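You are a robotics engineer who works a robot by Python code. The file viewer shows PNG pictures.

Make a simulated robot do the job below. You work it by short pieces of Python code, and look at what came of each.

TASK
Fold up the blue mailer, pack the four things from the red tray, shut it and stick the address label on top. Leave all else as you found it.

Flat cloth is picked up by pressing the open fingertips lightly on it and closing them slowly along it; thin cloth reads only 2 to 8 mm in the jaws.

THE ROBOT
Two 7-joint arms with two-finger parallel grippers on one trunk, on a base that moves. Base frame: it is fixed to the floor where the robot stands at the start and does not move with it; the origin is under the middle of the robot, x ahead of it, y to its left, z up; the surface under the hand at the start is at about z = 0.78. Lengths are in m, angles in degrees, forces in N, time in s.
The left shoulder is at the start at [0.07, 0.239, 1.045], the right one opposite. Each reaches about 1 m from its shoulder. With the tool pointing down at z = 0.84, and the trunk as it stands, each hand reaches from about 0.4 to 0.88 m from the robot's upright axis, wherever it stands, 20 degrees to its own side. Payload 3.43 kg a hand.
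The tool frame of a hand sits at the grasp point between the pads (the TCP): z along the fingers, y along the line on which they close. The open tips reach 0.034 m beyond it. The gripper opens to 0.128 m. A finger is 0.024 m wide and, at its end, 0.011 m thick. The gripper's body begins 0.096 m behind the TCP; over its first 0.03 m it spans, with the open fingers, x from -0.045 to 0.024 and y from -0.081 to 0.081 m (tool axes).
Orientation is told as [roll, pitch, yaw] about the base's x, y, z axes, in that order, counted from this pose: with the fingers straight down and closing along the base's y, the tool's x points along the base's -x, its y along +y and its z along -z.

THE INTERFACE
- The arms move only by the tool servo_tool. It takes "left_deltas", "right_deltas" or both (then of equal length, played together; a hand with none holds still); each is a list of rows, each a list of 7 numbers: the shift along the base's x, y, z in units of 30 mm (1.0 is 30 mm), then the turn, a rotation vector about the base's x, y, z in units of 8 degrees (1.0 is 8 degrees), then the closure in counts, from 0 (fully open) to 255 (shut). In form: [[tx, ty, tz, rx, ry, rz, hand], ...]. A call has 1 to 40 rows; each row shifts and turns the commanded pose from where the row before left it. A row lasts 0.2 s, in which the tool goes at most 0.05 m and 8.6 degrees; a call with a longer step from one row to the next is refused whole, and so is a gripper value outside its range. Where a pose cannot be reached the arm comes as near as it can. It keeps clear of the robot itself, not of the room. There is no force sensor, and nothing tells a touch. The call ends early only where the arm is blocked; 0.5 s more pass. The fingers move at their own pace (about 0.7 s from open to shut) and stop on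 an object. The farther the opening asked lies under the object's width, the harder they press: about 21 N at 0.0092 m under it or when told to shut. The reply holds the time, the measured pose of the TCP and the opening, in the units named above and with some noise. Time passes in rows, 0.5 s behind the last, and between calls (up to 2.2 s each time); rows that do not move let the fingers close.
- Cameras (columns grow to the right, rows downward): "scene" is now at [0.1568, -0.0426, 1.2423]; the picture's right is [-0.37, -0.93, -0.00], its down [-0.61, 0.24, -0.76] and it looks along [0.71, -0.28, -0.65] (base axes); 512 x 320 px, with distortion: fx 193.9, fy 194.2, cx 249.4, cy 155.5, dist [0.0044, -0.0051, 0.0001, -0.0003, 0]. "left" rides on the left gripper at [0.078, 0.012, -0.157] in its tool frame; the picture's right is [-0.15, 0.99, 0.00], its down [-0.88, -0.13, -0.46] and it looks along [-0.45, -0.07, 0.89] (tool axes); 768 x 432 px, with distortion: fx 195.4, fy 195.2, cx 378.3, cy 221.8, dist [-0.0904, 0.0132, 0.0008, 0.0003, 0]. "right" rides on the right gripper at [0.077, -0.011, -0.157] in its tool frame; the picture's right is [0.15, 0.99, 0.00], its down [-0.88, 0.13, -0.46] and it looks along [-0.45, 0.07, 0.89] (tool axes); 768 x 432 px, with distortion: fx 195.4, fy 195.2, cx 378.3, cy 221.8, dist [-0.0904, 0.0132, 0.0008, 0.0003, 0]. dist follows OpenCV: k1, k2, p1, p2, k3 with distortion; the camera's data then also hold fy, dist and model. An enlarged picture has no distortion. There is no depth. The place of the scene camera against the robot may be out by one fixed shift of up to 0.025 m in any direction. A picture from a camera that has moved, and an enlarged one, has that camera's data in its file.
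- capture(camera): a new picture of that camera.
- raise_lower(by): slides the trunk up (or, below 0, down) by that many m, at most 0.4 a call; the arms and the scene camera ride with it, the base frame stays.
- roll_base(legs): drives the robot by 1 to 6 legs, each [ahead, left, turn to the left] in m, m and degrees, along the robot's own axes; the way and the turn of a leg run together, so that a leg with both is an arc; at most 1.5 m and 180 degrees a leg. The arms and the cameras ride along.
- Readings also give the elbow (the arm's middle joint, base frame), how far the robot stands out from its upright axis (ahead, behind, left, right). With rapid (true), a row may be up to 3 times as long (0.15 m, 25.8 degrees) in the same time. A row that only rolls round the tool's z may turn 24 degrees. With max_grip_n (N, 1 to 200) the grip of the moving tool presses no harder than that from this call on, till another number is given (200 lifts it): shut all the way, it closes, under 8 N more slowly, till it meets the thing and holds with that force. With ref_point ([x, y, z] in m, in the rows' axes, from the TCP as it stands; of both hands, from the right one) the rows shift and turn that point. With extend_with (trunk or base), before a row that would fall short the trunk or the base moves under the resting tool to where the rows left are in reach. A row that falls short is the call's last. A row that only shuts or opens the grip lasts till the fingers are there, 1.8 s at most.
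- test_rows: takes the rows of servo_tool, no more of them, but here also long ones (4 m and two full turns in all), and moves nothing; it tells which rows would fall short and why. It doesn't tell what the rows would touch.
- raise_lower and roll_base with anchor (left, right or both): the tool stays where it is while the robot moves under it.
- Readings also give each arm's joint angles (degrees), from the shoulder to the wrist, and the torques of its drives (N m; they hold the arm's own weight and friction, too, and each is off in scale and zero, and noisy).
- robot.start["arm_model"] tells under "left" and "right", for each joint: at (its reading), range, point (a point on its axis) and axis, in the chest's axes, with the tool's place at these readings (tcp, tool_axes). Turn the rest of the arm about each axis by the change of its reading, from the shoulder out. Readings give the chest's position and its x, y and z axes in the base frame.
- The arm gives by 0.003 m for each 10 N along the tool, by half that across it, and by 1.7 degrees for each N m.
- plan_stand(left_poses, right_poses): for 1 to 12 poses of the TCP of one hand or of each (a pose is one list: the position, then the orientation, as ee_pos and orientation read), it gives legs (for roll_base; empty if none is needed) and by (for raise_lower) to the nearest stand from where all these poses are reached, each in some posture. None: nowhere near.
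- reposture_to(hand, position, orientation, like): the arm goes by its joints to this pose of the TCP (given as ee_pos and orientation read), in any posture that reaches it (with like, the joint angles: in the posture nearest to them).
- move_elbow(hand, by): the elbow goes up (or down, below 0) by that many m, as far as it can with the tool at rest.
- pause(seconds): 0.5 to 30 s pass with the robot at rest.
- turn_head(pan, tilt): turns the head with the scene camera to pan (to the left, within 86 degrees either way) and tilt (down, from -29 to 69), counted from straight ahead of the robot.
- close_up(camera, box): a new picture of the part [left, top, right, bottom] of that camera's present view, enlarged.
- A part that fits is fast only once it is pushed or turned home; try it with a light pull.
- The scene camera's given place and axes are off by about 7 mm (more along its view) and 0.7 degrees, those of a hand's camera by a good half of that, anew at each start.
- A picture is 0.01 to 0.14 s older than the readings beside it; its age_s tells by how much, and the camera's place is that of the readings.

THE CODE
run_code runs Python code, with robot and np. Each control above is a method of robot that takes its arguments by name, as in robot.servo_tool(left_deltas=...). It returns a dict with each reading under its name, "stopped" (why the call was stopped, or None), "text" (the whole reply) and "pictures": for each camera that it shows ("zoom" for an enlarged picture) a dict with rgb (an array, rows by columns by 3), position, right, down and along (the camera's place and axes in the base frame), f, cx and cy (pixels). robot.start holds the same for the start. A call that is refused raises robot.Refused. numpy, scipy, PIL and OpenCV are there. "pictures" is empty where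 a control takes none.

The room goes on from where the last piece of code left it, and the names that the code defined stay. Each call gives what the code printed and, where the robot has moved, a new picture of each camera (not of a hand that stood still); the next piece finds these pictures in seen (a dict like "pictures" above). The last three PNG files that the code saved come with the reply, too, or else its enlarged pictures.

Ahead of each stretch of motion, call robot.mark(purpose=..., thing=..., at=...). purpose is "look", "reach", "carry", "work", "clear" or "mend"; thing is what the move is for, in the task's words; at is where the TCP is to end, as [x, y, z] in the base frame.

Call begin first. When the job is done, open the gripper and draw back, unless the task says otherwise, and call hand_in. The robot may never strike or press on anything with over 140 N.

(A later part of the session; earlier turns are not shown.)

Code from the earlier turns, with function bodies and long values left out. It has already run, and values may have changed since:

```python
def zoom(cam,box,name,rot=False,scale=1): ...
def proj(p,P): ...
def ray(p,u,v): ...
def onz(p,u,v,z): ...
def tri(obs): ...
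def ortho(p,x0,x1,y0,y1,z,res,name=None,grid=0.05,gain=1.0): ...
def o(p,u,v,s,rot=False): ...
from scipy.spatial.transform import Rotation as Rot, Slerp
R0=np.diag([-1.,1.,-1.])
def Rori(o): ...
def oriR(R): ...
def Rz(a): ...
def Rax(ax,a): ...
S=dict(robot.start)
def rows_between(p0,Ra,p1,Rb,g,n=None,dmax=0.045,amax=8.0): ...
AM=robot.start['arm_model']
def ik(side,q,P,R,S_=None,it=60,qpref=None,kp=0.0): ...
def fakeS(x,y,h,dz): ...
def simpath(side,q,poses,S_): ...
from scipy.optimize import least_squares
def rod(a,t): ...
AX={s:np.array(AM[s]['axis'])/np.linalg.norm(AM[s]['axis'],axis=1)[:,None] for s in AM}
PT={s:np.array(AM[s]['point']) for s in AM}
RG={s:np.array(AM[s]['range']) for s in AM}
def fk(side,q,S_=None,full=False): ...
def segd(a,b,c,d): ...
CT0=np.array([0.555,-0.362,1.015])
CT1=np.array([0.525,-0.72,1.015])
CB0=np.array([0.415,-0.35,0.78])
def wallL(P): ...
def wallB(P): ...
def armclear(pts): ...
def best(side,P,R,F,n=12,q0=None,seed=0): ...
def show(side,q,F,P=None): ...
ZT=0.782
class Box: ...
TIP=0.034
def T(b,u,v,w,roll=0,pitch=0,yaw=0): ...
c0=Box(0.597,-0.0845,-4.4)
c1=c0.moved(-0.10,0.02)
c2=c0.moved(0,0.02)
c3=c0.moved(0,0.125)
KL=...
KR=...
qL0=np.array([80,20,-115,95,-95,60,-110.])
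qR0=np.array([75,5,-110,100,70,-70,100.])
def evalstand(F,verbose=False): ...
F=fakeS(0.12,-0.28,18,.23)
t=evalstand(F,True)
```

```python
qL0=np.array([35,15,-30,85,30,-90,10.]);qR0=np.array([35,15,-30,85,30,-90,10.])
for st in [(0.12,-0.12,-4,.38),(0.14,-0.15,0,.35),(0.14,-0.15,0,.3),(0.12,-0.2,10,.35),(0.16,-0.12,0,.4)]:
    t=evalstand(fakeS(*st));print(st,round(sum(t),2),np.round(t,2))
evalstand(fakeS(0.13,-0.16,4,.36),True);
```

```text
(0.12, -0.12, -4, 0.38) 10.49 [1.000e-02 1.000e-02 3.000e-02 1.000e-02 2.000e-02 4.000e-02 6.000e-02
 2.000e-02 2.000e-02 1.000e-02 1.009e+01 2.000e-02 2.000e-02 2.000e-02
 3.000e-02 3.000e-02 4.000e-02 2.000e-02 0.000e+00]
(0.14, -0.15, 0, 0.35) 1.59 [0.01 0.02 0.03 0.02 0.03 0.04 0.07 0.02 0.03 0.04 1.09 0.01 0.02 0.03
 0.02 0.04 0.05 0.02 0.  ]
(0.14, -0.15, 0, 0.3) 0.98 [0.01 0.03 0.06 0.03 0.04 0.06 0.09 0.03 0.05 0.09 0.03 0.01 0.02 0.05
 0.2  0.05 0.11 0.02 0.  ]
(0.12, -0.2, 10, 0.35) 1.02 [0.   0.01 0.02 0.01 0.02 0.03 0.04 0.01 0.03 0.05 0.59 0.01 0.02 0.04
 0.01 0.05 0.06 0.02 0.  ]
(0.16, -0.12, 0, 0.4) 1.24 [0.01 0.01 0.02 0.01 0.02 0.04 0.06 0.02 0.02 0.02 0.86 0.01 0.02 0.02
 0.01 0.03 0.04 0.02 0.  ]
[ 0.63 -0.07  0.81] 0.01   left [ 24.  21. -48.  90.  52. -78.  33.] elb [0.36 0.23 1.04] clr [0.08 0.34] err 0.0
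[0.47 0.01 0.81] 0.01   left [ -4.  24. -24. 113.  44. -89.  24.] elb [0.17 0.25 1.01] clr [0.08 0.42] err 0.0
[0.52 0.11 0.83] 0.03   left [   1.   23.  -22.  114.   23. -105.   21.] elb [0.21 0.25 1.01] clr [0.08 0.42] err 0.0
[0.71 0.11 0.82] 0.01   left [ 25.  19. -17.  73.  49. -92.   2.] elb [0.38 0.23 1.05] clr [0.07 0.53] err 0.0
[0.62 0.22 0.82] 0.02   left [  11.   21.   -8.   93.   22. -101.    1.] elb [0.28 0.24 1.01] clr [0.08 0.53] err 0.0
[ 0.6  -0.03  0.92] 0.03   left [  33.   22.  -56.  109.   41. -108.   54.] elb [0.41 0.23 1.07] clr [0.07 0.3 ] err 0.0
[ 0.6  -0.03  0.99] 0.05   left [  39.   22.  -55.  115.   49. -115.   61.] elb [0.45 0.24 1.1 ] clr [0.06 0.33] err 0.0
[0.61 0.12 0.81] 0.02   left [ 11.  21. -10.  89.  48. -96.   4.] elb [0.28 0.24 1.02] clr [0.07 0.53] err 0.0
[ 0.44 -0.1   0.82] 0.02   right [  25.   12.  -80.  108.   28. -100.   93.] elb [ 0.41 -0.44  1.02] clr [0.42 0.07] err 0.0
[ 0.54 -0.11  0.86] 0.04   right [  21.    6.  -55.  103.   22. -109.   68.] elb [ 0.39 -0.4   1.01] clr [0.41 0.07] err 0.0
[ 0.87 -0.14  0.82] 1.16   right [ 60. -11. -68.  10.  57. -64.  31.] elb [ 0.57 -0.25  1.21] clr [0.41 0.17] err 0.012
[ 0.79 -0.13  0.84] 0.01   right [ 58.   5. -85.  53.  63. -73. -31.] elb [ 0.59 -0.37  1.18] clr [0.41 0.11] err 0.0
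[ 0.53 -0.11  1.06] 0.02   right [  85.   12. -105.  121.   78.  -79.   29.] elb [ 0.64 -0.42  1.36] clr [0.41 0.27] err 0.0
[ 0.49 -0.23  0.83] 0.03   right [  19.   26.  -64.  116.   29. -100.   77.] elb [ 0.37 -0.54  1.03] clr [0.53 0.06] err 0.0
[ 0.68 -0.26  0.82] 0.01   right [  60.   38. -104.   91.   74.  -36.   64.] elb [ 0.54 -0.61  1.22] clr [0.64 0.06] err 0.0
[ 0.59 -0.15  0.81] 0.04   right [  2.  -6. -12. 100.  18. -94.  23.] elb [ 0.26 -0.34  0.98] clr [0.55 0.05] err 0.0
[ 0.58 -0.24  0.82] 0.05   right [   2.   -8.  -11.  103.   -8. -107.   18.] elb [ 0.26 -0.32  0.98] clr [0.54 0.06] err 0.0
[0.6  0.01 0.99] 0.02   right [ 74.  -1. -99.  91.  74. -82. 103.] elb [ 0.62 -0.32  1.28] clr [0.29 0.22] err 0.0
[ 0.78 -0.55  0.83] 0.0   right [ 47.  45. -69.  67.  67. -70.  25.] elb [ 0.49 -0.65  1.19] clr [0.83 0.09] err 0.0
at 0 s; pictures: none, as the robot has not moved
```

```python
F=fakeS(0.14,-0.19,6,.33)
def jpath(side,qa,qb,F):
    Pa,_=fk(side,qa,F);Pb,_=fk(side,qb,F)
    for t in np.linspace(0,1,9):
        q=np.array(qa)*(1-t)+np.array(qb)*t
        p,Rt,pts,_=fk(side,q,F,True)
        e=Pb-Pa;dev=np.linalg.norm(np.cross(p-Pa,e))/np.linalg.norm(e)
        print(round(t,2),p.round(2),'dev %.2f'%dev,'elb',pts[3].round(2),'wr',pts[5].round(2),np.round(armclear(pts),2),round(wallB(p),2))
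PL,RL=T(c0,.03,0.02,0.12,-25)
c,qL=best('left',PL,RL,F,1,qL0)[0];show('left',qL,F,PL);jpath('left',S['left_joint angles'],qL,F)
PR,RR=T(c0,-.18,-.10,0.12)
c,qR=best('right',PR,RR,F,1,qR0)[0];show('right',qR,F,PR);jpath('right',S['right_joint angles'],qR,F)
```

```text
left [ 28.  24. -37. 108.  59. -99.  41.] elb [0.38 0.23 1.03] clr [0.07 0.38] err 0.0
0.0 [ 0.84 -0.12  1.43] dev 0.00 elb [0.58 0.06 1.54] wr [ 0.84 -0.12  1.67] [0.22 0.58] 0.16
0.12 [ 0.84 -0.25  1.38] dev 0.14 elb [0.6  0.09 1.47] wr [ 0.86 -0.11  1.57] [0.19 0.56] 0.15
0.25 [ 0.84 -0.33  1.41] dev 0.21 elb [0.61 0.11 1.4 ] wr [ 0.86 -0.1   1.48] [0.17 0.53] 0.14
0.38 [ 0.88 -0.32  1.44] dev 0.20 elb [0.6  0.14 1.32] wr [ 0.84 -0.09  1.41] [0.15 0.49] 0.1
0.5 [ 0.95 -0.25  1.41] dev 0.16 elb [0.58 0.16 1.25] wr [ 0.82 -0.07  1.34] [0.13 0.45] 0.04
0.62 [ 0.98 -0.17  1.3 ] dev 0.19 elb [0.55 0.18 1.18] wr [ 0.79 -0.04  1.27] [0.11 0.42] 0.02
0.75 [ 0.94 -0.11  1.14] dev 0.21 elb [0.5  0.2  1.12] wr [ 0.74 -0.01  1.22] [0.09 0.39] 0.07
0.88 [ 0.81 -0.08  1.  ] dev 0.14 elb [0.44 0.22 1.07] wr [0.69 0.02 1.18] [0.08 0.38] 0.2
1.0 [ 0.63 -0.05  0.93] dev 0.00 elb [0.38 0.23 1.03] wr [0.64 0.05 1.15] [0.07 0.38] 0.38
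   right [  63.   12. -108.  135.   55.  -92.  137.] elb [ 0.62 -0.44  1.18] clr [0.49 0.11] err 0.0
0.0 [ 0.59 -0.58  1.36] dev 0.00 elb [ 0.31 -0.76  1.63] wr [ 0.59 -0.58  1.6 ] [0.88 0.42] 0.37
0.12 [ 0.57 -0.63  1.27] dev 0.10 elb [ 0.29 -0.82  1.53] wr [ 0.59 -0.65  1.5 ] [0.95 0.42] 0.38
0.25 [ 0.55 -0.62  1.16] dev 0.17 elb [ 0.3  -0.84  1.42] wr [ 0.59 -0.67  1.39] [0.96 0.33] 0.4
0.38 [ 0.54 -0.56  1.07] dev 0.19 elb [ 0.33 -0.83  1.32] wr [ 0.59 -0.62  1.29] [0.92 0.23] 0.42
0.5 [ 0.52 -0.47  1.  ] dev 0.17 elb [ 0.39 -0.8   1.23] wr [ 0.6  -0.53  1.22] [0.83 0.15] 0.45
0.62 [ 0.5  -0.37  0.96] dev 0.13 elb [ 0.45 -0.73  1.17] wr [ 0.58 -0.42  1.18] [0.72 0.11] 0.48
0.75 [ 0.47 -0.28  0.95] dev 0.08 elb [ 0.52 -0.64  1.15] wr [ 0.54 -0.31  1.17] [0.61 0.08] 0.52
0.88 [ 0.44 -0.21  0.94] dev 0.03 elb [ 0.58 -0.54  1.15] wr [ 0.48 -0.22  1.17] [0.53 0.08] 0.56
1.0 [ 0.41 -0.17  0.94] dev 0.00 elb [ 0.62 -0.44  1.18] wr [ 0.41 -0.17  1.17] [0.49 0.11] 0.59
at 0 s; pictures: none, as the robot has not moved
```

```python
F0=fakeS(0,0,0,.33)
PL,RL=np.array([0.47,0.11,0.95]),Rori([-15,-12,-12])
def bestq(side,P,R,F,q0,j,val,wt=0.05):
    rg=RG[side]
    def res(q):
        p,Rt=fk(side,q,F);E=R@Rt.T
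        return np.r_[100*(p-P),30*Rot.from_matrix(E).as_rotvec(),wt*(q[j]-val)]
    return least_squares(res,np.clip(q0,rg[:,0]+1,rg[:,1]-1),bounds=(rg[:,0],rg[:,1]),x_scale=30).x
qL=bestq('left',PL,RL,F0,qL0,1,3);show('left',qL,F0,PL);jpath('left',S['left_joint angles'],qL,F0)
PR,RR=np.array([0.31,-0.08,1.03]),Rori([0,0,70])
qR=bestq('right',PR,RR,F0,np.array([75,5,-110,120,70,-70,40.]),2,-115);show('right',qR,F0,PR);jpath('right',S['right_joint angles'],qR,F0)
F=fakeS(0.165,-0.23,8,.33)
show('left',qL,F);show('right',qR,F);print(fk('left',qL,F)[0],fk('right',qR,F)[0])
simpath('left',qL,KL,F);simpath('right',qR,[T(c0,-.16,-.05,0,0,0,90),T(c0,-.05,-.05,.04,0,0,90),T(c1,.378,-.05,0,0,0,90)]+KR[3:],F);
```

```text
left [  13.   11.  -21.  125.   32. -115.   25.] elb [0.2  0.31 0.97] clr [0.01 0.52] err 0.001
0.0 [ 0.7  -0.    1.43] dev 0.00 elb [0.46 0.2  1.54] wr [ 0.7  -0.    1.67] [0.09 0.69] 0.31
0.12 [ 0.69 -0.16  1.37] dev 0.17 elb [0.49 0.22 1.46] wr [ 0.71 -0.02  1.56] [0.08 0.6 ] 0.32
0.25 [ 0.66 -0.25  1.4 ] dev 0.26 elb [0.5  0.23 1.37] wr [ 0.7  -0.03  1.47] [0.06 0.53] 0.33
0.38 [ 0.68 -0.25  1.45] dev 0.24 elb [0.49 0.24 1.28] wr [ 0.67 -0.02  1.4 ] [0.05 0.47] 0.31
0.5 [ 0.75 -0.18  1.44] dev 0.17 elb [0.46 0.26 1.2 ] wr [0.64 0.   1.34] [0.04 0.44] 0.25
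0.62 [ 0.8  -0.09  1.33] dev 0.15 elb [0.42 0.27 1.12] wr [0.6  0.03 1.28] [0.03 0.43] 0.21
0.75 [ 0.76 -0.01  1.18] dev 0.17 elb [0.36 0.28 1.06] wr [0.55 0.08 1.24] [0.02 0.44] 0.25
0.88 [0.65 0.05 1.03] dev 0.12 elb [0.28 0.3  1.  ] wr [0.5  0.13 1.2 ] [0.01 0.47] 0.38
1.0 [0.47 0.11 0.95] dev 0.00 elb [0.2  0.31 0.97] wr [0.44 0.18 1.17] [0.01 0.52] 0.56
   right [  90.   20. -115.  144.   70.  -76.   57.] elb [ 0.48 -0.35  1.36] clr [0.4  0.29] err 0.003
0.0 [ 0.41 -0.44  1.36] dev 0.00 elb [ 0.11 -0.58  1.63] wr [ 0.41 -0.44  1.6 ] [0.75 0.54] 0.57
0.12 [ 0.39 -0.47  1.28] dev 0.08 elb [ 0.07 -0.64  1.54] wr [ 0.38 -0.5   1.52] [0.82 0.47] 0.59
0.25 [ 0.38 -0.45  1.2 ] dev 0.13 elb [ 0.08 -0.66  1.44] wr [ 0.38 -0.51  1.43] [0.83 0.39] 0.6
0.38 [ 0.38 -0.38  1.13] dev 0.13 elb [ 0.12 -0.66  1.35] wr [ 0.4  -0.47  1.35] [0.78 0.31] 0.6
0.5 [ 0.39 -0.29  1.08] dev 0.11 elb [ 0.19 -0.64  1.28] wr [ 0.42 -0.38  1.3 ] [0.7  0.26] 0.6
0.62 [ 0.38 -0.19  1.06] dev 0.07 elb [ 0.28 -0.59  1.25] wr [ 0.42 -0.28  1.28] [0.6  0.25] 0.62
0.75 [ 0.35 -0.12  1.05] dev 0.03 elb [ 0.37 -0.52  1.25] wr [ 0.4  -0.19  1.27] [0.5  0.24] 0.65
0.88 [ 0.33 -0.08  1.04] dev 0.02 elb [ 0.44 -0.44  1.29] wr [ 0.36 -0.12  1.27] [0.44 0.24] 0.68
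1.0 [ 0.31 -0.08  1.03] dev 0.00 elb [ 0.48 -0.35  1.36] wr [ 0.31 -0.08  1.26] [0.4  0.29] 0.7
   left [  13.   11.  -21.  125.   32. -115.   25.] elb [0.32 0.11 0.97] clr [0.2  0.35] err None
   right [  90.   20. -115.  144.   70.  -76.   57.] elb [ 0.69 -0.51  1.36] clr [0.57 0.22] err None
[ 0.61534108 -0.05650439  0.94955089] [ 0.48547174 -0.26473849  1.02884159]
left [ 0.628 -0.072  0.813] [-25.   0.  -4.] q [  12.    9.  -19.   98.   38. -101.   14.] err 0.0 0.0 elb [0.31 0.09 0.96] wr [0.64 0.03 1.03]
left [0.474 0.01  0.813] [-25.   0.  -4.] q [  -9.   21.  -10.  118.   45. -100.   12.] err 0.0 0.0 elb [0.15 0.16 0.97] wr [0.48 0.11 1.03]
left [0.517 0.112 0.826] [ 0.  0. -4.] q [  -1.   28.  -17.  119.   27. -107.   15.] err 0.0 0.0 elb [0.2  0.21 0.99] wr [0.52 0.11 1.06]
left [0.707 0.112 0.823] [-25.   0.  -4.] q [  24.   20.  -11.   77.   48. -100.   -3.] err 0.0 0.0 elb [0.38 0.18 1.02] wr [0.72 0.21 1.04]
left [0.62  0.22  0.816] [ 0.  0. -4.] q [  13.   31.  -15.   96.   34. -100.    3.] err 0.0 0.0 elb [0.28 0.25 1.02] wr [0.62 0.22 1.05]
left [ 0.601 -0.035  0.916] [ 0.  0. -4.] q [  28.   24.  -48.  118.   41. -115.   48.] err 0.0 0.0 elb [0.39 0.2  1.03] wr [ 0.6  -0.03  1.15]
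left [ 0.601 -0.035  0.986] [ 0.  0. -4.] q [  42.   29.  -56.  123.   57. -114.   61.] err 0.0 0.0 elb [0.45 0.24 1.1 ] wr [ 0.6  -0.03  1.22]
left [0.613 0.124 0.813] [-25.   0.  -4.] q [ 24.  47. -45.  92.  75. -74.  14.] err 0.0 0.0 elb [0.31 0.33 1.1 ] wr [0.62 0.22 1.03]
right [ 0.434 -0.122  0.816] [ 0.  0. 86.] q [  66.   -3. -126.  111.   53.  -70.   51.] err 0.0 0.0 elb [ 0.64 -0.35  1.18] wr [ 0.43 -0.12  1.05]
right [ 0.543 -0.131  0.856] [ 0.  0. 86.] q [  75.    4. -122.  107.   64.  -64.   36.] err 0.0 0.0 elb [ 0.68 -0.4   1.25] wr [ 0.54 -0.13  1.09]
right [ 0.872 -0.136  0.816] [ 0.  0. 86.] q [  69.   -5. -112.   31.   96.  -62.  -39.] err 0.0 0.0 elb [ 0.65 -0.33  1.21] wr [ 0.87 -0.14  1.05]
right [ 0.794 -0.13   0.836] [ 0.  0. 86.] q [  75.    3. -118.   63.   89.  -58.  -14.] err 0.0 0.0 elb [ 0.68 -0.39  1.25] wr [ 0.79 -0.13  1.07]
right [ 0.535 -0.11   1.056] [ 0.  0. 86.] q [  97.    2. -111.  120.   86.  -68.   40.] err 0.0 0.0 elb [ 0.69 -0.38  1.42] wr [ 0.53 -0.11  1.29]
right [ 0.491 -0.227  0.826] [ 0.  0. -4.] q [  65.   16. -122.  120.   48.  -72.  129.] err 0.0 0.0 elb [ 0.65 -0.5   1.18] wr [ 0.49 -0.23  1.06]
right [ 0.679 -0.256  0.823] [25.  0. -4.] q [  72.   34. -122.  102.   58.  -30.   97.] err 0.0 0.0 elb [ 0.64 -0.62  1.24] wr [ 0.67 -0.36  1.04]
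right [ 0.592 -0.149  0.813] [25.  0. -4.] q [  62.   23. -114.  107.   41.  -44.  116.] err 0.0 0.0 elb [ 0.64 -0.55  1.17] wr [ 0.58 -0.25  1.03]
right [ 0.585 -0.244  0.816] [ 0.  0. -4.] q [  70.   21. -121.  110.   56.  -63.  115.] err 0.0 0.0 elb [ 0.66 -0.53  1.22] wr [ 0.58 -0.24  1.05]
right [0.604 0.01  0.986] [ 0.  0. -4.] q [  81.   -8. -104.   89.   82.  -77.  111.] err 0.0 0.0 elb [ 0.67 -0.31  1.3 ] wr [0.6  0.01 1.22]
right [ 0.78 -0.55  0.83] [0. 0. 0.] q [  76.   50. -119.   87.   81.  -50.   50.] err 0.0 0.0 elb [ 0.59 -0.72  1.29] wr [ 0.78 -0.55  1.07]
at 0 s; pictures: none, as the robot has not moved
```

```python
def upd(r):
    for k,v in r.items():
        if k not in('pictures','text','stopped'): S[k]=v
    if r.get('stopped'): print('STOPPED',r['stopped'])
    return r
def st():
    for s in('left','right'):
        print(s,S[s+'_ee_pos'],S[s+'_orientation'],'gap',S[s+'_finger_gap'],'q',S[s+'_joint angles'],'elb',S[s+'_elbow'])
    print('t',S['t'],'base',S['robot x, y, heading'],'chest',S['chest position'])
robot.mark(purpose='reach',thing='blue mailer',at=[0.62,-0.05,0.93])
r=upd(robot.raise_lower(by=0.33))
r=upd(robot.roll_base(legs=[[0.048,-0.227,8]]));print(r['text'])
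r=upd(robot.turn_head(pan=3,tilt=58))
st()
```

```text
t: 7.4
left_ee_pos: [0.7651, -0.1271, 1.4238]
left_orientation: [0.0, 0.1, 8.3]
left_finger_gap: 0.128
left_joint angles: [112.9, -0.5, -84.9, 42.7, -77.4, 109.7, -133.5]
left_joint torques: [36.7, 1.26, 3.81, -1.36, -0.03, -0.02, 0.17]
left_elbow: [0.4933, 0.0447, 1.5445]
right_ee_pos: [0.5349, -0.6001, 1.3601]
right_orientation: [0.0, 0.1, 8.2]
right_finger_gap: 0.128
right_joint angles: [-0.5, 125.3, 11.8, 119.3, 125.9, -81.7, 30.5]
right_joint torques: [5.69, 12.22, 7.04, -7.49, -0.04, -0.17, 0.04]
right_elbow: [0.2485, -0.7913, 1.63]
trunk travel left (down, up): [-0.854, 0.086]
robot x, y, heading: [0.0627, -0.222, 8.1]
stands out: [0.765, 0.299, 0.299, 0.675]
chest position: [0.0678, -0.2256, 1.3737]
chest axes: [[0.9897, 0.143, -0.0033], [-0.143, 0.9897, 0.0009], [0.0034, -0.0004, 1.0]]
head pan, tilt: [-21.5, 40.5]
left [0.7662, -0.1292, 1.4236] [0.1, 0.1, 8.3] gap 0.128 q [112.9, -0.6, -84.9, 42.7, -77.4, 109.8, -133.6] elb [0.4933, 0.0447, 1.5445]
right [0.5349, -0.6018, 1.3574] [0.1, 0.1, 8.1] gap 0.128 q [-0.5, 125.2, 11.8, 119.2, 125.9, -81.7, 30.5] elb [0.2468, -0.7888, 1.624]
t 8.7 base [0.0627, -0.222, 8.1] chest [0.0691, -0.2266, 1.3733]
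at 9 s; pictures: scene, right, left
```

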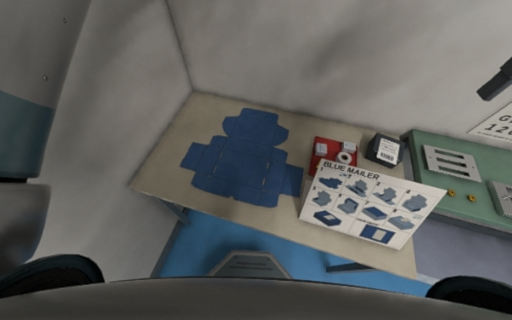

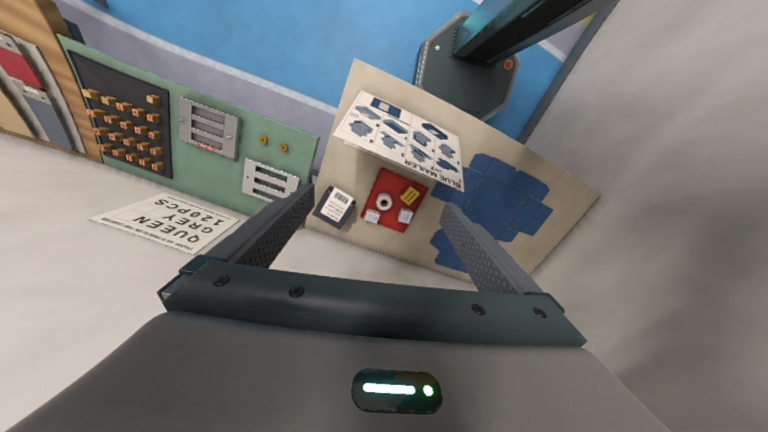

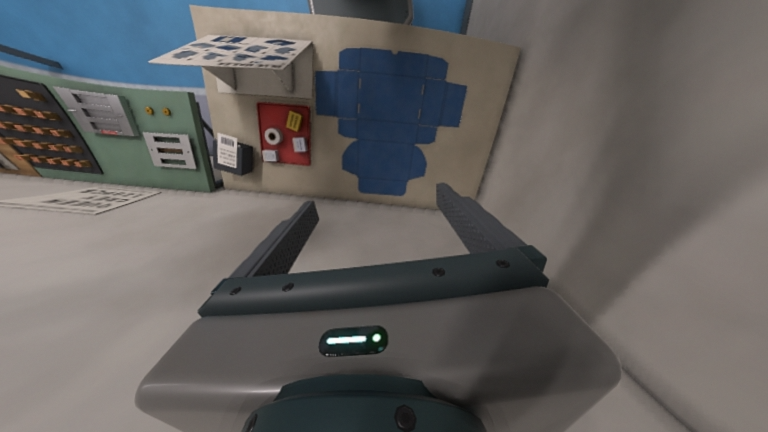

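```python
h1=dict(seen)
hL=zoom('left',[140,20,332,190],'a.png',scale=1.6)
hR=zoom('right',[305,80,475,240],'b.png',scale=1.6)
hS=zoom('scene',[290,120,455,260],'c.png',scale=2.2)
print(hL['rgb'].shape,hR['rgb'].shape,hS['rgb'].shape)
```

```text
(435, 768, 3) (435, 768, 3) (320, 512, 3)
at 9 s; pictures: a.png, b.png, c.png
```

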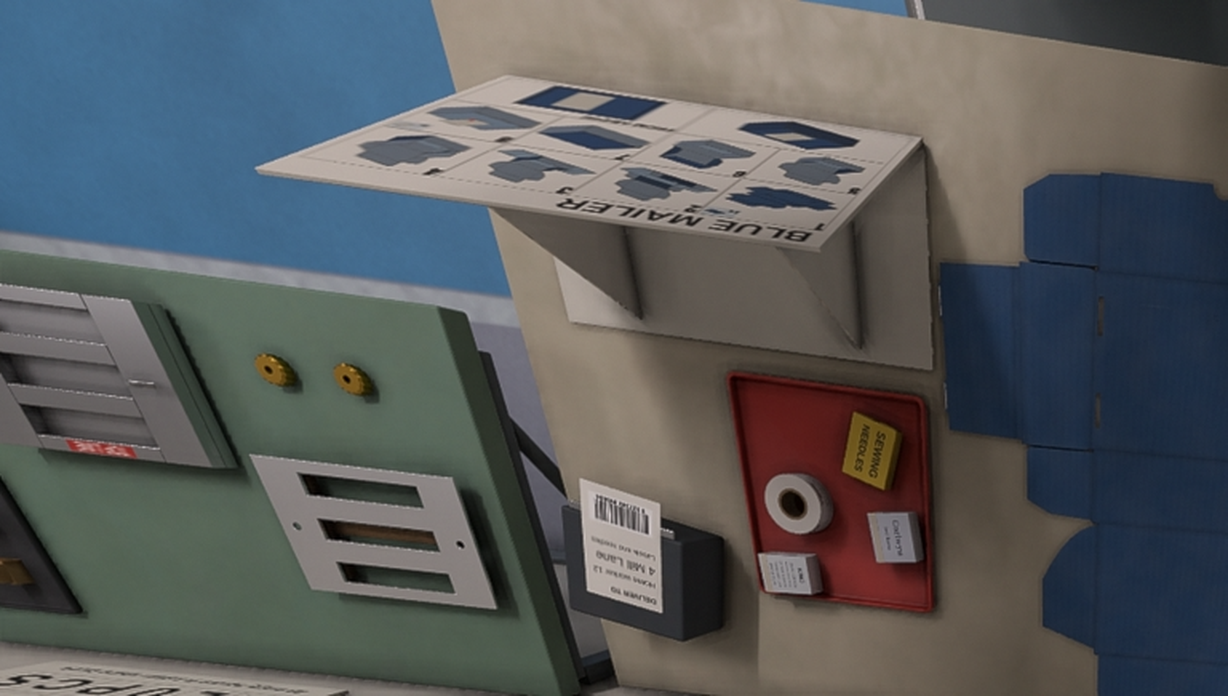

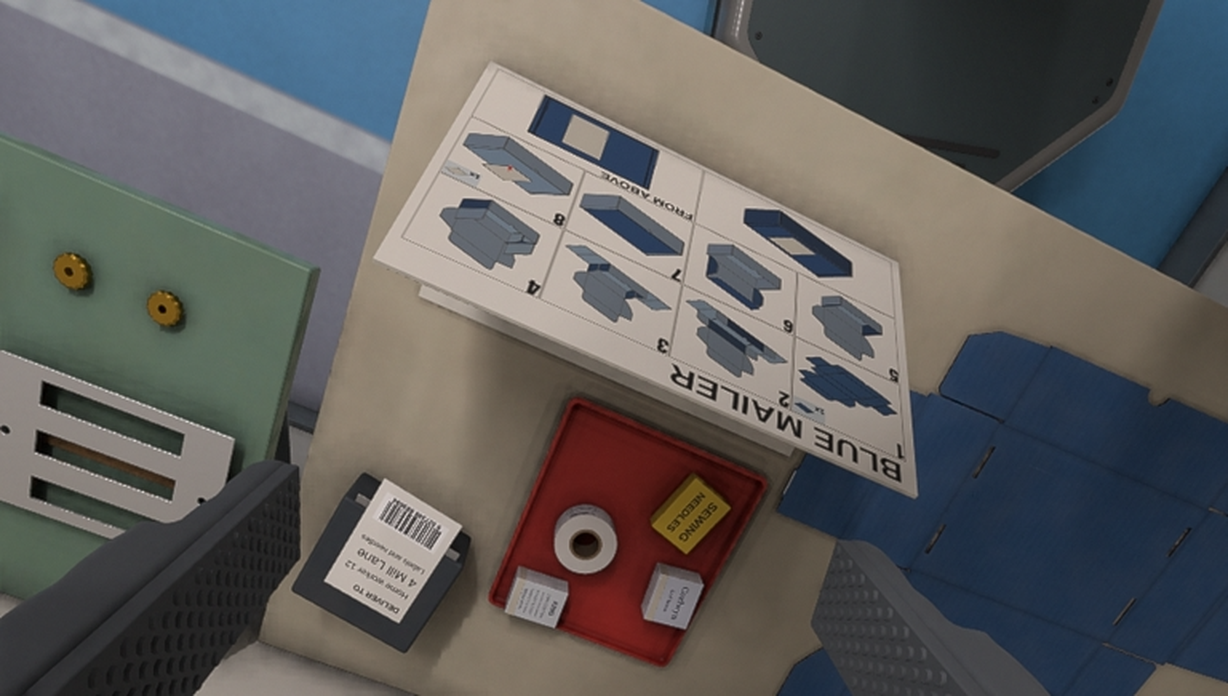

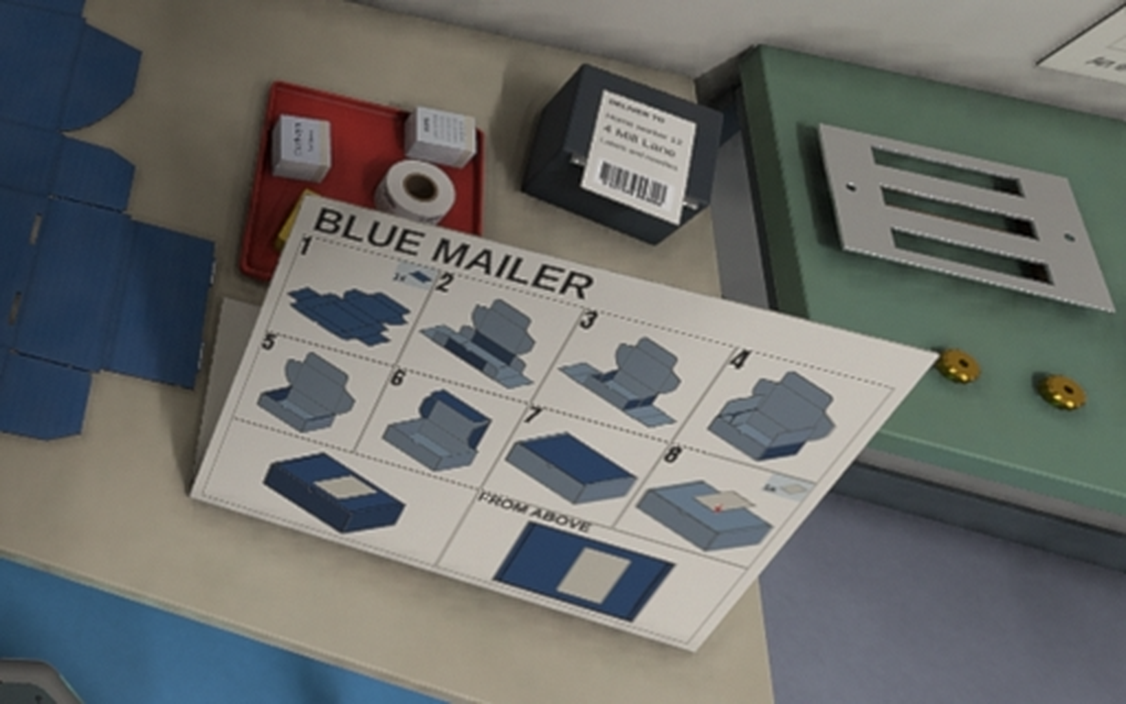

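```python
pts={'cardTL':[o(hL,820,248,1.6),o(hR,916,495,1.6),o(hS,305,194,2.2)],
'cardTR':[o(hL,256,168,1.6),o(hR,374,258,1.6),o(hS,938,354,2.2)],
'cardBL':[o(hL,922,138,1.6),o(hR,897,262,1.6),o(hS,190,494,2.2)],
'cardBR':[o(hL,507,76,1.6),o(hR,492,63,1.6),o(hS,694,652,2.2)],
'labFL':[o(hL,660,503,1.6),o(hR,461,525,1.6),o(hS,582,186,2.2)],
'labFR':[o(hL,580,479,1.6),o(hR,385,479,1.6),o(hS,678,223,2.2)],
'labBL':[o(hL,662,613,1.6),o(hR,398,623,1.6),o(hS,604,90,2.2)],
'labBR':[o(hL,587,591,1.6),o(hR,324,579,1.6),o(hS,695,124,2.2)],
'roll':[o(hL,791,503,1.6),o(hR,585,544,1.6),o(hS,419,185,2.2)],
'fwR':[o(hL,1101,173,1.6),o(hR,1051,346,1.6)],
'iwRf':[o(hL,941,263,1.6),o(hS,194,388,2.2)],
'iwRb':[o(hL,948,430,1.6),o(hR,779,511,1.6),o(hS,214,241,2.2)],
}
M={}
for k,v in pts.items():
    X,e=tri(v);M[k]=X; print(k,X.round(4),np.round(e,4))
```

```text
cardTL [ 0.5499 -0.3596  1.0245] [0.0024 0.0035 0.0015]
cardTR [ 0.5115 -0.7153  1.0213] [0.0021 0.0047 0.0055]
cardBL [ 0.4177 -0.3461  0.7945] [0.003  0.0062 0.0037]
cardBR [ 0.3785 -0.7     0.7911] [0.0011 0.0044 0.0044]
labFL [ 0.7142 -0.637   0.8586] [0.0019 0.0019 0.0031]
labFR [ 0.6924 -0.7081  0.8588] [0.0022 0.0023 0.0039]
labBL [ 0.8223 -0.6709  0.8599] [0.0029 0.0027 0.0041]
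labBR [ 0.7993 -0.7433  0.8586] [0.0031 0.0026 0.005 ]
roll [ 0.7151 -0.5226  0.8221] [0.0024 0.0018 0.0039]
fwR [ 0.4376 -0.1853  0.7866] [0.0049 0.0049]
iwRf [ 0.5075 -0.3444  0.7891] [0.001 0.001]
iwRb [ 0.6431 -0.3543  0.7939] [0.0045 0.0039 0.0009]
at 9 s; pictures: none, as the robot has not moved
```

```python
CT0=M['cardTL'];CT1=M['cardTR'];CB0=M['cardBL']
ZT=0.783
c0=Box(0.597,-0.0845,-4.4);c1=c0.moved(-0.095,0.03)
PL,RL=T(c0,.03,.045,0.09,-20)
qL=bestq('left',PL,RL,S,qL0,2,-25);show('left',qL,S,PL);jpath('left',S['left_joint angles'],qL,S)
PR,RR=T(c1,-.17,-.12,0.17,0,-15,90)
qR=bestq('right',PR,RR,S,np.array([75,5,-110,120,70,-70,40.]),2,-110);show('right',qR,S,PR);jpath('right',S['right_joint angles'],qR,S)
simpath('right',qR,[T(c1,-.17,-.05,-.01,0,-25,90),T(c1,-.05,-.05,.04,0,-25,90)],S);
```

```text
left [  31.   13.  -25.   90.   45. -106.   20.] elb [0.33 0.14 1.03] clr [0.17 0.38] err 0.0
0.0 [ 0.76 -0.13  1.43] dev 0.00 elb [0.49 0.04 1.54] wr [ 0.76 -0.13  1.66] [0.25 0.58] 0.24
0.12 [ 0.78 -0.27  1.39] dev 0.15 elb [0.52 0.06 1.47] wr [ 0.78 -0.13  1.58] [0.23 0.55] 0.21
0.25 [ 0.8  -0.34  1.43] dev 0.21 elb [0.53 0.07 1.4 ] wr [ 0.79 -0.12  1.5 ] [0.22 0.5 ] 0.18
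0.38 [ 0.86 -0.33  1.47] dev 0.20 elb [0.52 0.09 1.33] wr [ 0.78 -0.11  1.43] [0.2  0.45] 0.13
0.5 [ 0.93 -0.23  1.44] dev 0.19 elb [0.51 0.1  1.26] wr [ 0.77 -0.09  1.36] [0.19 0.41] 0.06
0.62 [ 0.97 -0.13  1.31] dev 0.23 elb [0.48 0.11 1.19] wr [ 0.75 -0.06  1.3 ] [0.18 0.39] 0.03
0.75 [ 0.93 -0.06  1.14] dev 0.24 elb [0.44 0.12 1.13] wr [ 0.72 -0.03  1.23] [0.18 0.37] 0.08
0.88 [ 0.81 -0.04  0.98] dev 0.15 elb [0.39 0.13 1.07] wr [0.68 0.01 1.18] [0.17 0.37] 0.21
1.0 [ 0.63 -0.03  0.9 ] dev 0.00 elb [0.33 0.14 1.03] wr [0.64 0.05 1.13] [0.17 0.38] 0.38
   right [  68.   -5. -110.  137.   56. -108.   66.] elb [ 0.54 -0.33  1.2 ] clr [0.48 0.13] err 0.0
0.0 [ 0.53 -0.6   1.36] dev 0.00 elb [ 0.25 -0.79  1.63] wr [ 0.53 -0.6   1.6 ] [0.9  0.45] 0.43
0.12 [ 0.5  -0.65  1.26] dev 0.11 elb [ 0.24 -0.85  1.51] wr [ 0.53 -0.68  1.49] [0.98 0.42] 0.45
0.25 [ 0.48 -0.63  1.15] dev 0.18 elb [ 0.26 -0.87  1.39] wr [ 0.53 -0.68  1.37] [0.98 0.3 ] 0.48
0.38 [ 0.46 -0.55  1.06] dev 0.20 elb [ 0.3  -0.85  1.28] wr [ 0.54 -0.61  1.27] [0.91 0.2 ] 0.5
0.5 [ 0.44 -0.45  1.  ] dev 0.18 elb [ 0.37 -0.79  1.19] wr [ 0.54 -0.49  1.21] [0.8  0.13] 0.53
0.62 [ 0.41 -0.34  0.98] dev 0.13 elb [ 0.44 -0.69  1.14] wr [ 0.5  -0.36  1.19] [0.67 0.08] 0.57
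0.75 [ 0.37 -0.25  0.97] dev 0.08 elb [ 0.5  -0.57  1.13] wr [ 0.44 -0.25  1.2 ] [0.56 0.05] 0.62
0.88 [ 0.34 -0.19  0.98] dev 0.03 elb [ 0.54 -0.45  1.15] wr [ 0.35 -0.18  1.21] [0.5  0.07] 0.66
1.0 [ 0.32 -0.15  0.99] dev 0.00 elb [ 0.54 -0.33  1.2 ] wr [ 0.26 -0.15  1.21] [0.48 0.13] 0.68
right [ 0.317 -0.083  0.804] [-25.   0.  86.] q [  55.  -14. -129.  105.   36.  -98.   61.] err 0.0 0.0 elb [ 0.47 -0.28  1.12] wr [ 0.22 -0.08  1.02]
right [ 0.437 -0.092  0.854] [-25.   0.  86.] q [  67.   -6. -123.  108.   41.  -91.   52.] err 0.0 0.0 elb [ 0.54 -0.33  1.19] wr [ 0.34 -0.08  1.07]
at 9 s; pictures: none, as the robot has not moved
```

```python
PL,RL=T(c0,-.10,.09,0.11,-25,-5)
qL=bestq('left',PL,RL,S,qL0,2,-25);show('left',qL,S,PL);jpath('left',S['left_joint angles'],qL,S)
PR,RR=T(c0,-.17,-.09,0.22,0,-2.5,90)
qR=bestq('right',PR,RR,S,np.array([75,5,-110,120,70,-70,40.]),2,-115);show('right',qR,S,PR);jpath('right',S['right_joint angles'],qR,S)
simpath('right',qR,[T(c0,-.087,-.06,0,0,-2.5,90),T(c0,0.02,-.06,.04,0,-2.5,90)],S);
```

```text
left [ 16.  34. -25. 116.  61. -96.  31.] elb [0.2  0.26 1.03] clr [0.06 0.45] err 0.0
0.0 [ 0.76 -0.13  1.43] dev 0.00 elb [0.49 0.04 1.54] wr [ 0.76 -0.13  1.66] [0.25 0.58] 0.24
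0.12 [ 0.77 -0.25  1.37] dev 0.13 elb [0.52 0.08 1.46] wr [ 0.78 -0.11  1.56] [0.21 0.55] 0.23
0.25 [ 0.77 -0.31  1.4 ] dev 0.18 elb [0.52 0.11 1.38] wr [ 0.78 -0.09  1.47] [0.18 0.5 ] 0.21
0.38 [ 0.81 -0.28  1.44] dev 0.14 elb [0.5  0.14 1.29] wr [ 0.76 -0.06  1.38] [0.15 0.45] 0.18
0.5 [ 0.87 -0.18  1.4 ] dev 0.12 elb [0.47 0.17 1.21] wr [ 0.73 -0.02  1.31] [0.12 0.42] 0.12
0.62 [ 0.89 -0.08  1.27] dev 0.19 elb [0.42 0.2  1.14] wr [0.68 0.02 1.25] [0.1 0.4] 0.11
0.75 [ 0.83 -0.02  1.11] dev 0.21 elb [0.35 0.22 1.09] wr [0.63 0.06 1.2 ] [0.08 0.4 ] 0.18
0.88 [0.69 0.01 0.98] dev 0.14 elb [0.28 0.24 1.05] wr [0.56 0.1  1.16] [0.07 0.42] 0.32
1.0 [0.5  0.03 0.92] dev 0.00 elb [0.2  0.26 1.03] wr [0.49 0.13 1.14] [0.06 0.45] 0.52
   right [  96.    6. -115.  130.   77.  -69.   48.] elb [ 0.59 -0.41  1.41] clr [0.48 0.27] err 0.0
0.0 [ 0.53 -0.6   1.36] dev 0.00 elb [ 0.25 -0.79  1.63] wr [ 0.53 -0.6   1.6 ] [0.9  0.45] 0.43
0.12 [ 0.52 -0.64  1.29] dev 0.08 elb [ 0.23 -0.85  1.52] wr [ 0.52 -0.68  1.52] [0.99 0.44] 0.43
0.25 [ 0.53 -0.61  1.2 ] dev 0.13 elb [ 0.25 -0.87  1.41] wr [ 0.53 -0.69  1.42] [0.99 0.34] 0.43
0.38 [ 0.54 -0.52  1.13] dev 0.14 elb [ 0.3  -0.86  1.32] wr [ 0.56 -0.63  1.34] [0.94 0.26] 0.43
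0.5 [ 0.53 -0.41  1.1 ] dev 0.11 elb [ 0.38 -0.81  1.26] wr [ 0.58 -0.53  1.3 ] [0.83 0.2 ] 0.44
0.62 [ 0.51 -0.29  1.09] dev 0.07 elb [ 0.47 -0.73  1.24] wr [ 0.57 -0.4   1.28] [0.7  0.17] 0.48
0.75 [ 0.47 -0.2   1.08] dev 0.04 elb [ 0.55 -0.63  1.27] wr [ 0.53 -0.29  1.29] [0.59 0.19] 0.53
0.88 [ 0.43 -0.16  1.06] dev 0.02 elb [ 0.59 -0.52  1.33] wr [ 0.47 -0.2   1.29] [0.51 0.23] 0.57
1.0 [ 0.42 -0.16  1.04] dev 0.00 elb [ 0.59 -0.41  1.41] wr [ 0.41 -0.16  1.27] [0.48 0.27] 0.58
right [ 0.504 -0.138  0.817] [-3.  0. 86.] q [  77.    4. -128.   98.   65.  -56.   30.] err 0.0 0.0 elb [ 0.58 -0.39  1.25] wr [ 0.49 -0.14  1.05]
right [ 0.611 -0.146  0.857] [-3.  0. 86.] q [  82.    7. -126.   88.   79.  -54.   11.] err 0.0 0.0 elb [ 0.59 -0.41  1.3 ] wr [ 0.6  -0.14  1.09]
at 9 s; pictures: none, as the robot has not moved
```

```python
PL,RL=T(c0,-.09,.07,0.11,-25,-5)
qL=bestq('left',PL,RL,S,qL0,2,-22)
robot.mark(purpose='reach',thing='blue mailer',at=PL.round(3).tolist())
try:
    r=upd(robot.reposture_to(hand='left',position=PL.tolist(),orientation=oriR(RL).tolist(),like=qL.tolist()));print(r['text'][:300])
    PR,RR=T(c0,-.15,-.11,0.21,0,-2.5,90)
    qR=bestq('right',PR,RR,S,np.array([75,5,-110,120,70,-70,40.]),2,-112)
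    robot.mark(purpose='reach',thing='front wall of the blue mailer',at=PR.round(3).tolist())
    r=upd(robot.reposture_to(hand='right',position=PR.tolist(),orientation=oriR(RR).tolist(),like=qR.tolist()));print(r['text'][:300])
except robot.Refused as e: print('REF',e)
st();print(PL,oriR(RL),PR,oriR(RR))
```

```text
t: 16.1
left_ee_pos: [0.5119, 0.0058, 0.9235]
left_orientation: [-25.0, -4.4, -2.3]
left_finger_gap: 0.128
left_joint angles: [16.2, 27.9, -22.6, 115.7, 56.9, -100.9, 30.0]
left_joint torques: [17.79, 6.2, 3.67, 7.03, 0.32, 0.49, 0.23]
left_elbow: [0.2069, 0.2293, 1.0107]
right_ee_pos: [0.5348, -0.6
REF it found no way there; nothing moved
left [0.5119, 0.0058, 0.9235] [-25.0, -4.4, -2.3] gap 0.128 q [16.2, 27.9, -22.6, 115.7, 56.9, -100.9, 30.0] elb [0.2069, 0.2293, 1.0107]
right [0.5348, -0.6016, 1.3575] [0.1, 0.1, 8.2] gap 0.128 q [-0.7, 125.2, 11.8, 118.9, 125.9, -81.7, 30.2] elb [0.2524, -0.789, 1.6252]
t 16.1 base [0.0627, -0.222, 8.1] chest [0.0684, -0.2243, 1.3716]
[0.51077921 0.0066979  0.92369721] [-25.08377125  -4.53050916  -2.28249286] [ 0.43752431 -0.18255417  1.02696764] [-2.5  0.  85.6]
at 16 s; pictures: scene, left
```

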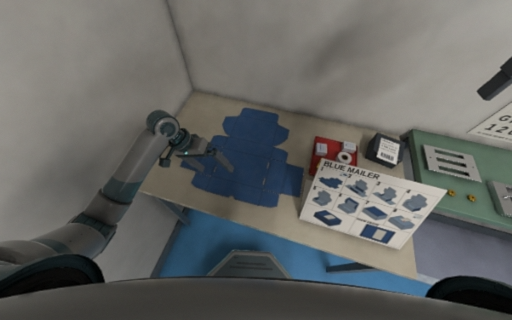

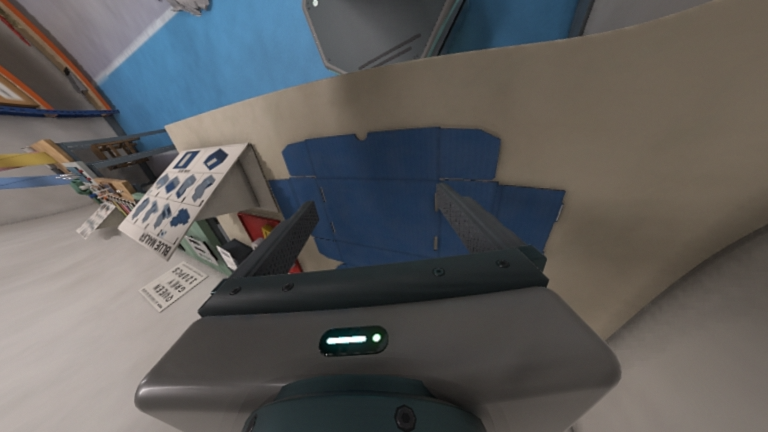

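```python
pL1=zoom('left',[260,110,580,290],'a.png',scale=1.6)
for (u,v,w,yaw,j3) in [(-.12,-.12,0.24,90,-105),(-.10,-.14,0.27,90,-100),(-.10,-.16,0.30,60,-100),(-.08,-.2,0.34,60,-95)]:
    PR,RR=T(c0,u,v,w,0,-2.5,yaw)
    qR=bestq('right',PR,RR,S,np.array([75,5,-110,120,70,-70,40.]),2,j3);show('right',qR,S,PR)
    robot.mark(purpose='reach',thing='front wall of the blue mailer',at=PR.round(3).tolist())
    try:
        r=upd(robot.reposture_to(hand='right',position=PR.tolist(),orientation=oriR(RR).tolist(),like=qR.tolist()));break
    except robot.Refused as e: print('REF',e)
st()
```

```text
right [  90.   18. -105.  130.   78.  -80.   35.] elb [ 0.6  -0.49  1.37] clr [0.51 0.25] err 0.0
REF it found no way there; nothing moved
   right [  91.   23. -100.  130.   82.  -83.   30.] elb [ 0.59 -0.53  1.37] clr [0.52 0.26] err 0.0
REF it found no way there; nothing moved
   right [  96.   26. -100.  133.   86.  -82.   60.] elb [ 0.58 -0.55  1.41] clr [0.55 0.29] err 0.0
REF it found no way there; nothing moved
   right [ 98.  34. -95. 134.  92. -86.  53.] elb [ 0.57 -0.61  1.42] clr [0.58 0.32] err 0.0
left [0.5109, 0.0083, 0.9241] [-25.1, -4.3, -2.3] gap 0.128 q [16.4, 28.2, -22.7, 116.1, 57.3, -100.9, 30.5] elb [0.2066, 0.2323, 1.0117]
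right [0.5005, -0.2774, 1.1577] [-2.2, -1.4, 55.5] gap 0.128 q [97.0, 33.7, -93.4, 135.1, 91.8, -87.2, 54.0] elb [0.5664, -0.6062, 1.4159]
t 22.1 base [0.0627, -0.222, 8.1] chest [0.0691, -0.2233, 1.3711]
at 22 s; pictures: scene, right, a.png
```

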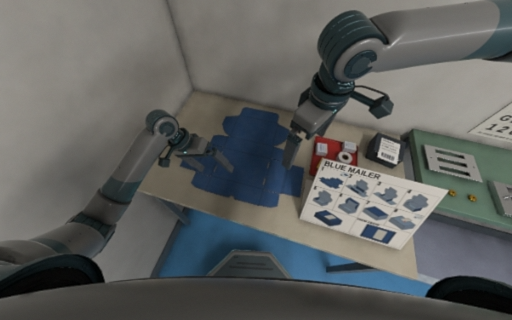

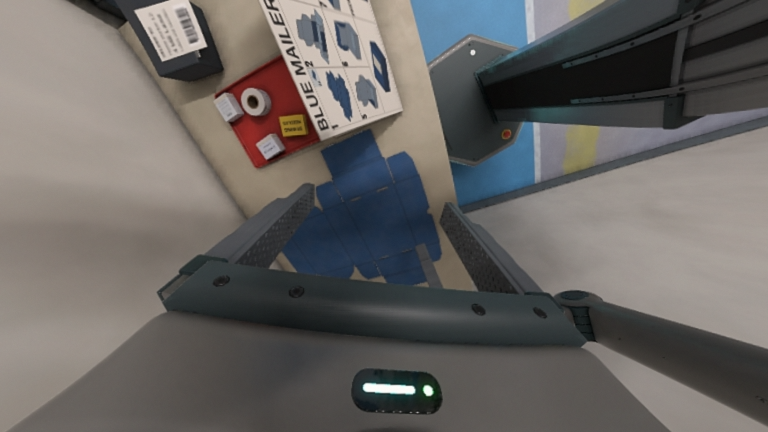

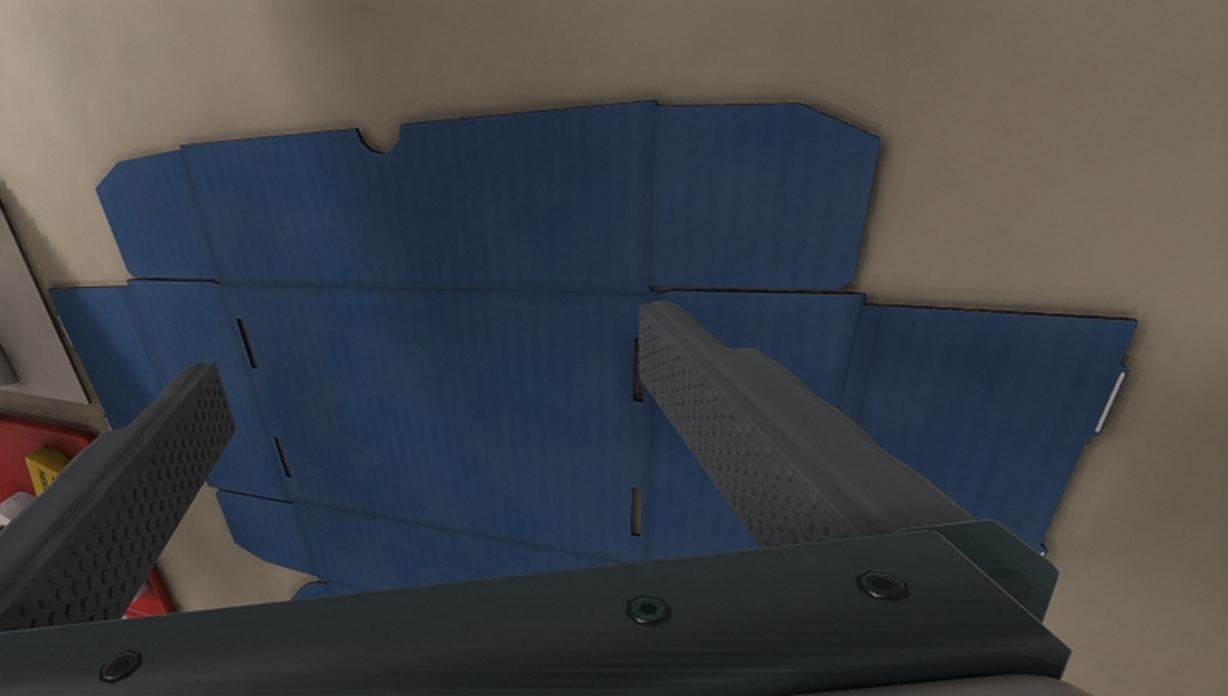

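```python
def meas(n=8):
    A={s:[] for s in('left','right')}
    for i in range(n):
        r=robot.capture(camera='scene')
        if 'left_ee_pos' not in r: return None
        upd(r)
        for s in A: A[s].append(r[s+'_ee_pos']+r[s+'_orientation']+[r[s+'_finger_gap']]+r[s+'_joint torques'])
    return {s:np.array(A[s]) for s in A}
m=meas(3);print(m)
CMD={'left':[PL.copy(),RL.copy(),0.],'right':[PR.copy(),RR.copy(),0.]}
def G(gap): return float(np.clip(255*(1-gap/0.128),0,255))
def path(side,wps,v=0.2,wv=38,ease=True,n=None):
    """wps: list of (P,R[,g]); returns list of (P,R,g) at 0.2 s"""
    P0,Ra,g0=CMD[side];W=[(P0,Ra,g0)]
    for w in wps: W.append((np.array(w[0],float),w[1],w[2] if len(w)>2 else W[-1][2]))
    d=[max(np.linalg.norm(b[0]-a[0])/v,np.degrees(Rot.from_matrix(b[1]@a[1].T).magnitude())/wv,1e-4) for a,b in zip(W,W[1:])]
    cum=np.r_[0,np.cumsum(d)];k=max(1,int(np.ceil(cum[-1]/0.2)))
    if ease and k>=3: wt=np.ones(k+1);wt[0]=0.55;wt[-1]=0.45
    else: wt=np.ones(k)
    if n is not None and n>len(wt):
        wt=np.ones(n)
        if ease and n>=4: wt[0]=0.55;wt[-1]=0.45
    ts=np.cumsum(wt)/wt.sum()*cum[-1];out=[]
    for t in ts:
        i=min(np.searchsorted(cum,t-1e-9)-1,len(d)-1);i=max(i,0);f=(t-cum[i])/d[i];a,b=W[i],W[i+1]
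        rv=Rot.from_matrix(b[1]@a[1].T).as_rotvec()
        out.append((a[0]+(b[0]-a[0])*f,Rot.from_rotvec(rv*f).as_matrix()@a[1],a[2]+(b[2]-a[2])*f))
    return out
def torows(side,seq):
    P,R,_=CMD[side];rows=[]
    for P1,R1,g in seq:
        rows.append([float(x) for x in list((P1-P)/0.03)+list(Rot.from_matrix(R1@R.T).as_rotvec(degrees=True)/8)+[np.clip(g,0,255)]]);P,R=P1,R1
    return rows
def predict(side,seq):
    q=np.array(S[side+'_joint angles']);wc=[];em=0
    off=fk(side,q,S)[0]-np.array(S[side+'_ee_pos'])
    for P,R,g in seq:
        q,ep,er,pts=ik(side,q,P+off,R,S);wc.append(armclear(pts));em=max(em,ep)
    print(' pred',side,q.round(),'elb',pts[3].round(2),'min wall,card',np.min(wc,0).round(3),'err',round(em,4))
def run(L=None,R=None,test=False,**kw):
    n=max(len(L or []),len(R or []));a={}
    if L: L=L+[L[-1]]*(n-len(L));a['left_deltas']=torows('left',L)
    if R: R=R+[R[-1]]*(n-len(R));a['right_deltas']=torows('right',R)
    if test:
        if L: predict('left',L)
        if R: predict('right',R)
        t=robot.test_rows(**a)['text'];print(n,'rows:',t);return t=='every row is in reach'
    r=upd(robot.servo_tool(**a,**kw))
    if L: CMD['left']=[L[-1][0].copy(),L[-1][1].copy(),L[-1][2]]
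    if R: CMD['right']=[R[-1][0].copy(),R[-1][1].copy(),R[-1][2]]
    extra=[l for l in r['text'].split('\n') if not any(l.startswith(k) for k in('t:','left_','right_','trunk travel','robot x','stands out','chest','head pan'))]
    if extra: print('NOTE',extra)
    for s,q in(('left',L),('right',R)):
        if q: dev(s)
    return r
def dev(s):
    e=(np.array(S[s+'_ee_pos'])-CMD[s][0])*1000
    print(s,'at',S[s+'_ee_pos'],'dev mm',e.round(1),'rot',Rot.from_matrix(Rori(S[s+'_orientation'])@CMD[s][1].T).as_rotvec(degrees=True).round(1),'gap',S[s+'_finger_gap'],'q',np.round(S[s+'_joint angles']).astype(int).tolist(),'elb',np.round(S[s+'_elbow'],2))
def mk(purpose,thing,seq): robot.mark(purpose=purpose,thing=thing,at=np.round(seq[-1][0],3).tolist())
sR=path('right',[T(c0,-.092,-.08,0.16,0,-2.5,85),T(c0,-.095,-.065,0.03,0,-2.5,90)])
sL=path('left',[T(c0,0.0,.06,0.05,-25)+(255,),T(c0,.02,.055,0.022,-25)],n=len(sR)-2)
run(sL,sR,test=True)
```

```text
None
 pred left [ 29.  18. -30.  83.  53. -93.  16.] elb [0.3  0.17 1.02] min wall,card [0.092 0.395] err 0.0
 pred right [  70.   11. -113.  104.   60.  -71.   26.] elb [ 0.57 -0.44  1.21] min wall,card [0.449 0.088] err 0.0
10 rows: every row is in reach
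at 22 s; pictures: scene
```

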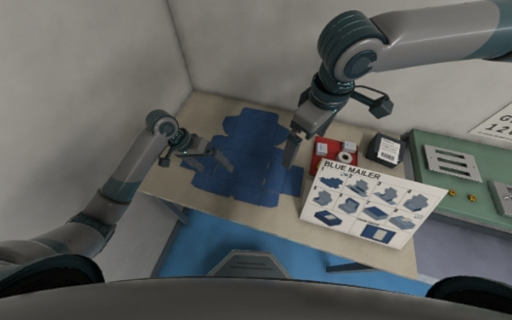

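```python
mk('reach','front wall of the blue mailer',sR)
r=run(sL,sR);print(r['text']);print(r['pictures'].keys())
pR2=zoom('right',[200,60,600,290],'a.png',scale=1.6)
```

```text
NOTE ["left joints allow a turn about the tool's z of: [200.0, -180.0]", "right joints allow a turn about the tool's z of: [210.0, -210.0]"]
left at [0.6225, -0.0162, 0.8356] dev mm [ 0.2  0.7 -0.2] rot [ 0.1  0.1 -0.2] gap 0.0001 q [29, 18, -31, 83, 53, -93, 16] elb [0.3  0.17 1.02]
right at [0.4946, -0.1412, 0.8481] dev mm [-1.2  0.7  1.1] rot [-0.2  0.1 -0.2] gap 0.128 q [70, 10, -114, 104, 60, -72, 26] elb [ 0.56 -0.44  1.21]
t: 25.0
left_ee_pos: [0.6225, -0.0162, 0.8356]
left_orientation: [-24.9, 0.1, -4.6]
left_finger_gap: 0.0001
left_joint angles: [28.7, 18.3, -30.6, 82.9, 53.2, -93.0, 16.4]
left_joint torques: [25.73, 2.0, 2.87, 7.77, 0.31, 0.15, 0.21]
left_elbow: [0.3026, 0.1719, 1.0245]
right_ee_pos: [0.4946, -0.1412, 0.8481]
right_orientation: [-2.4, 0.2, 85.4]
right_finger_gap: 0.128
right_joint angles: [69.7, 10.5, -113.5, 104.0, 60.0, -71.6, 26.2]
right_joint torques: [14.89, -1.07, 8.12, 3.92, 0.01, -0.17, 0.04]
right_elbow: [0.565, -0.4407, 1.2123]
left joints allow a turn about the tool's z of: [200.0, -180.0]
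right joints allow a turn about the tool's z of: [210.0, -210.0]
trunk travel left (down, up): [-0.854, 0.086]
robot x, y, heading: [0.0627, -0.222, 8.1]
stands out: [0.661, 0.299, 0.441, 0.357]
chest position: [0.0692, -0.2229, 1.3716]
chest axes: [[0.9897, 0.1429, -0.004], [-0.1429, 0.9897, -0.0007], [0.0039, 0.0012, 1.0]]
head pan, tilt: [3.1, 57.9]
dict_keys([])
at 25 s; pictures: scene, right, left, a.png
```

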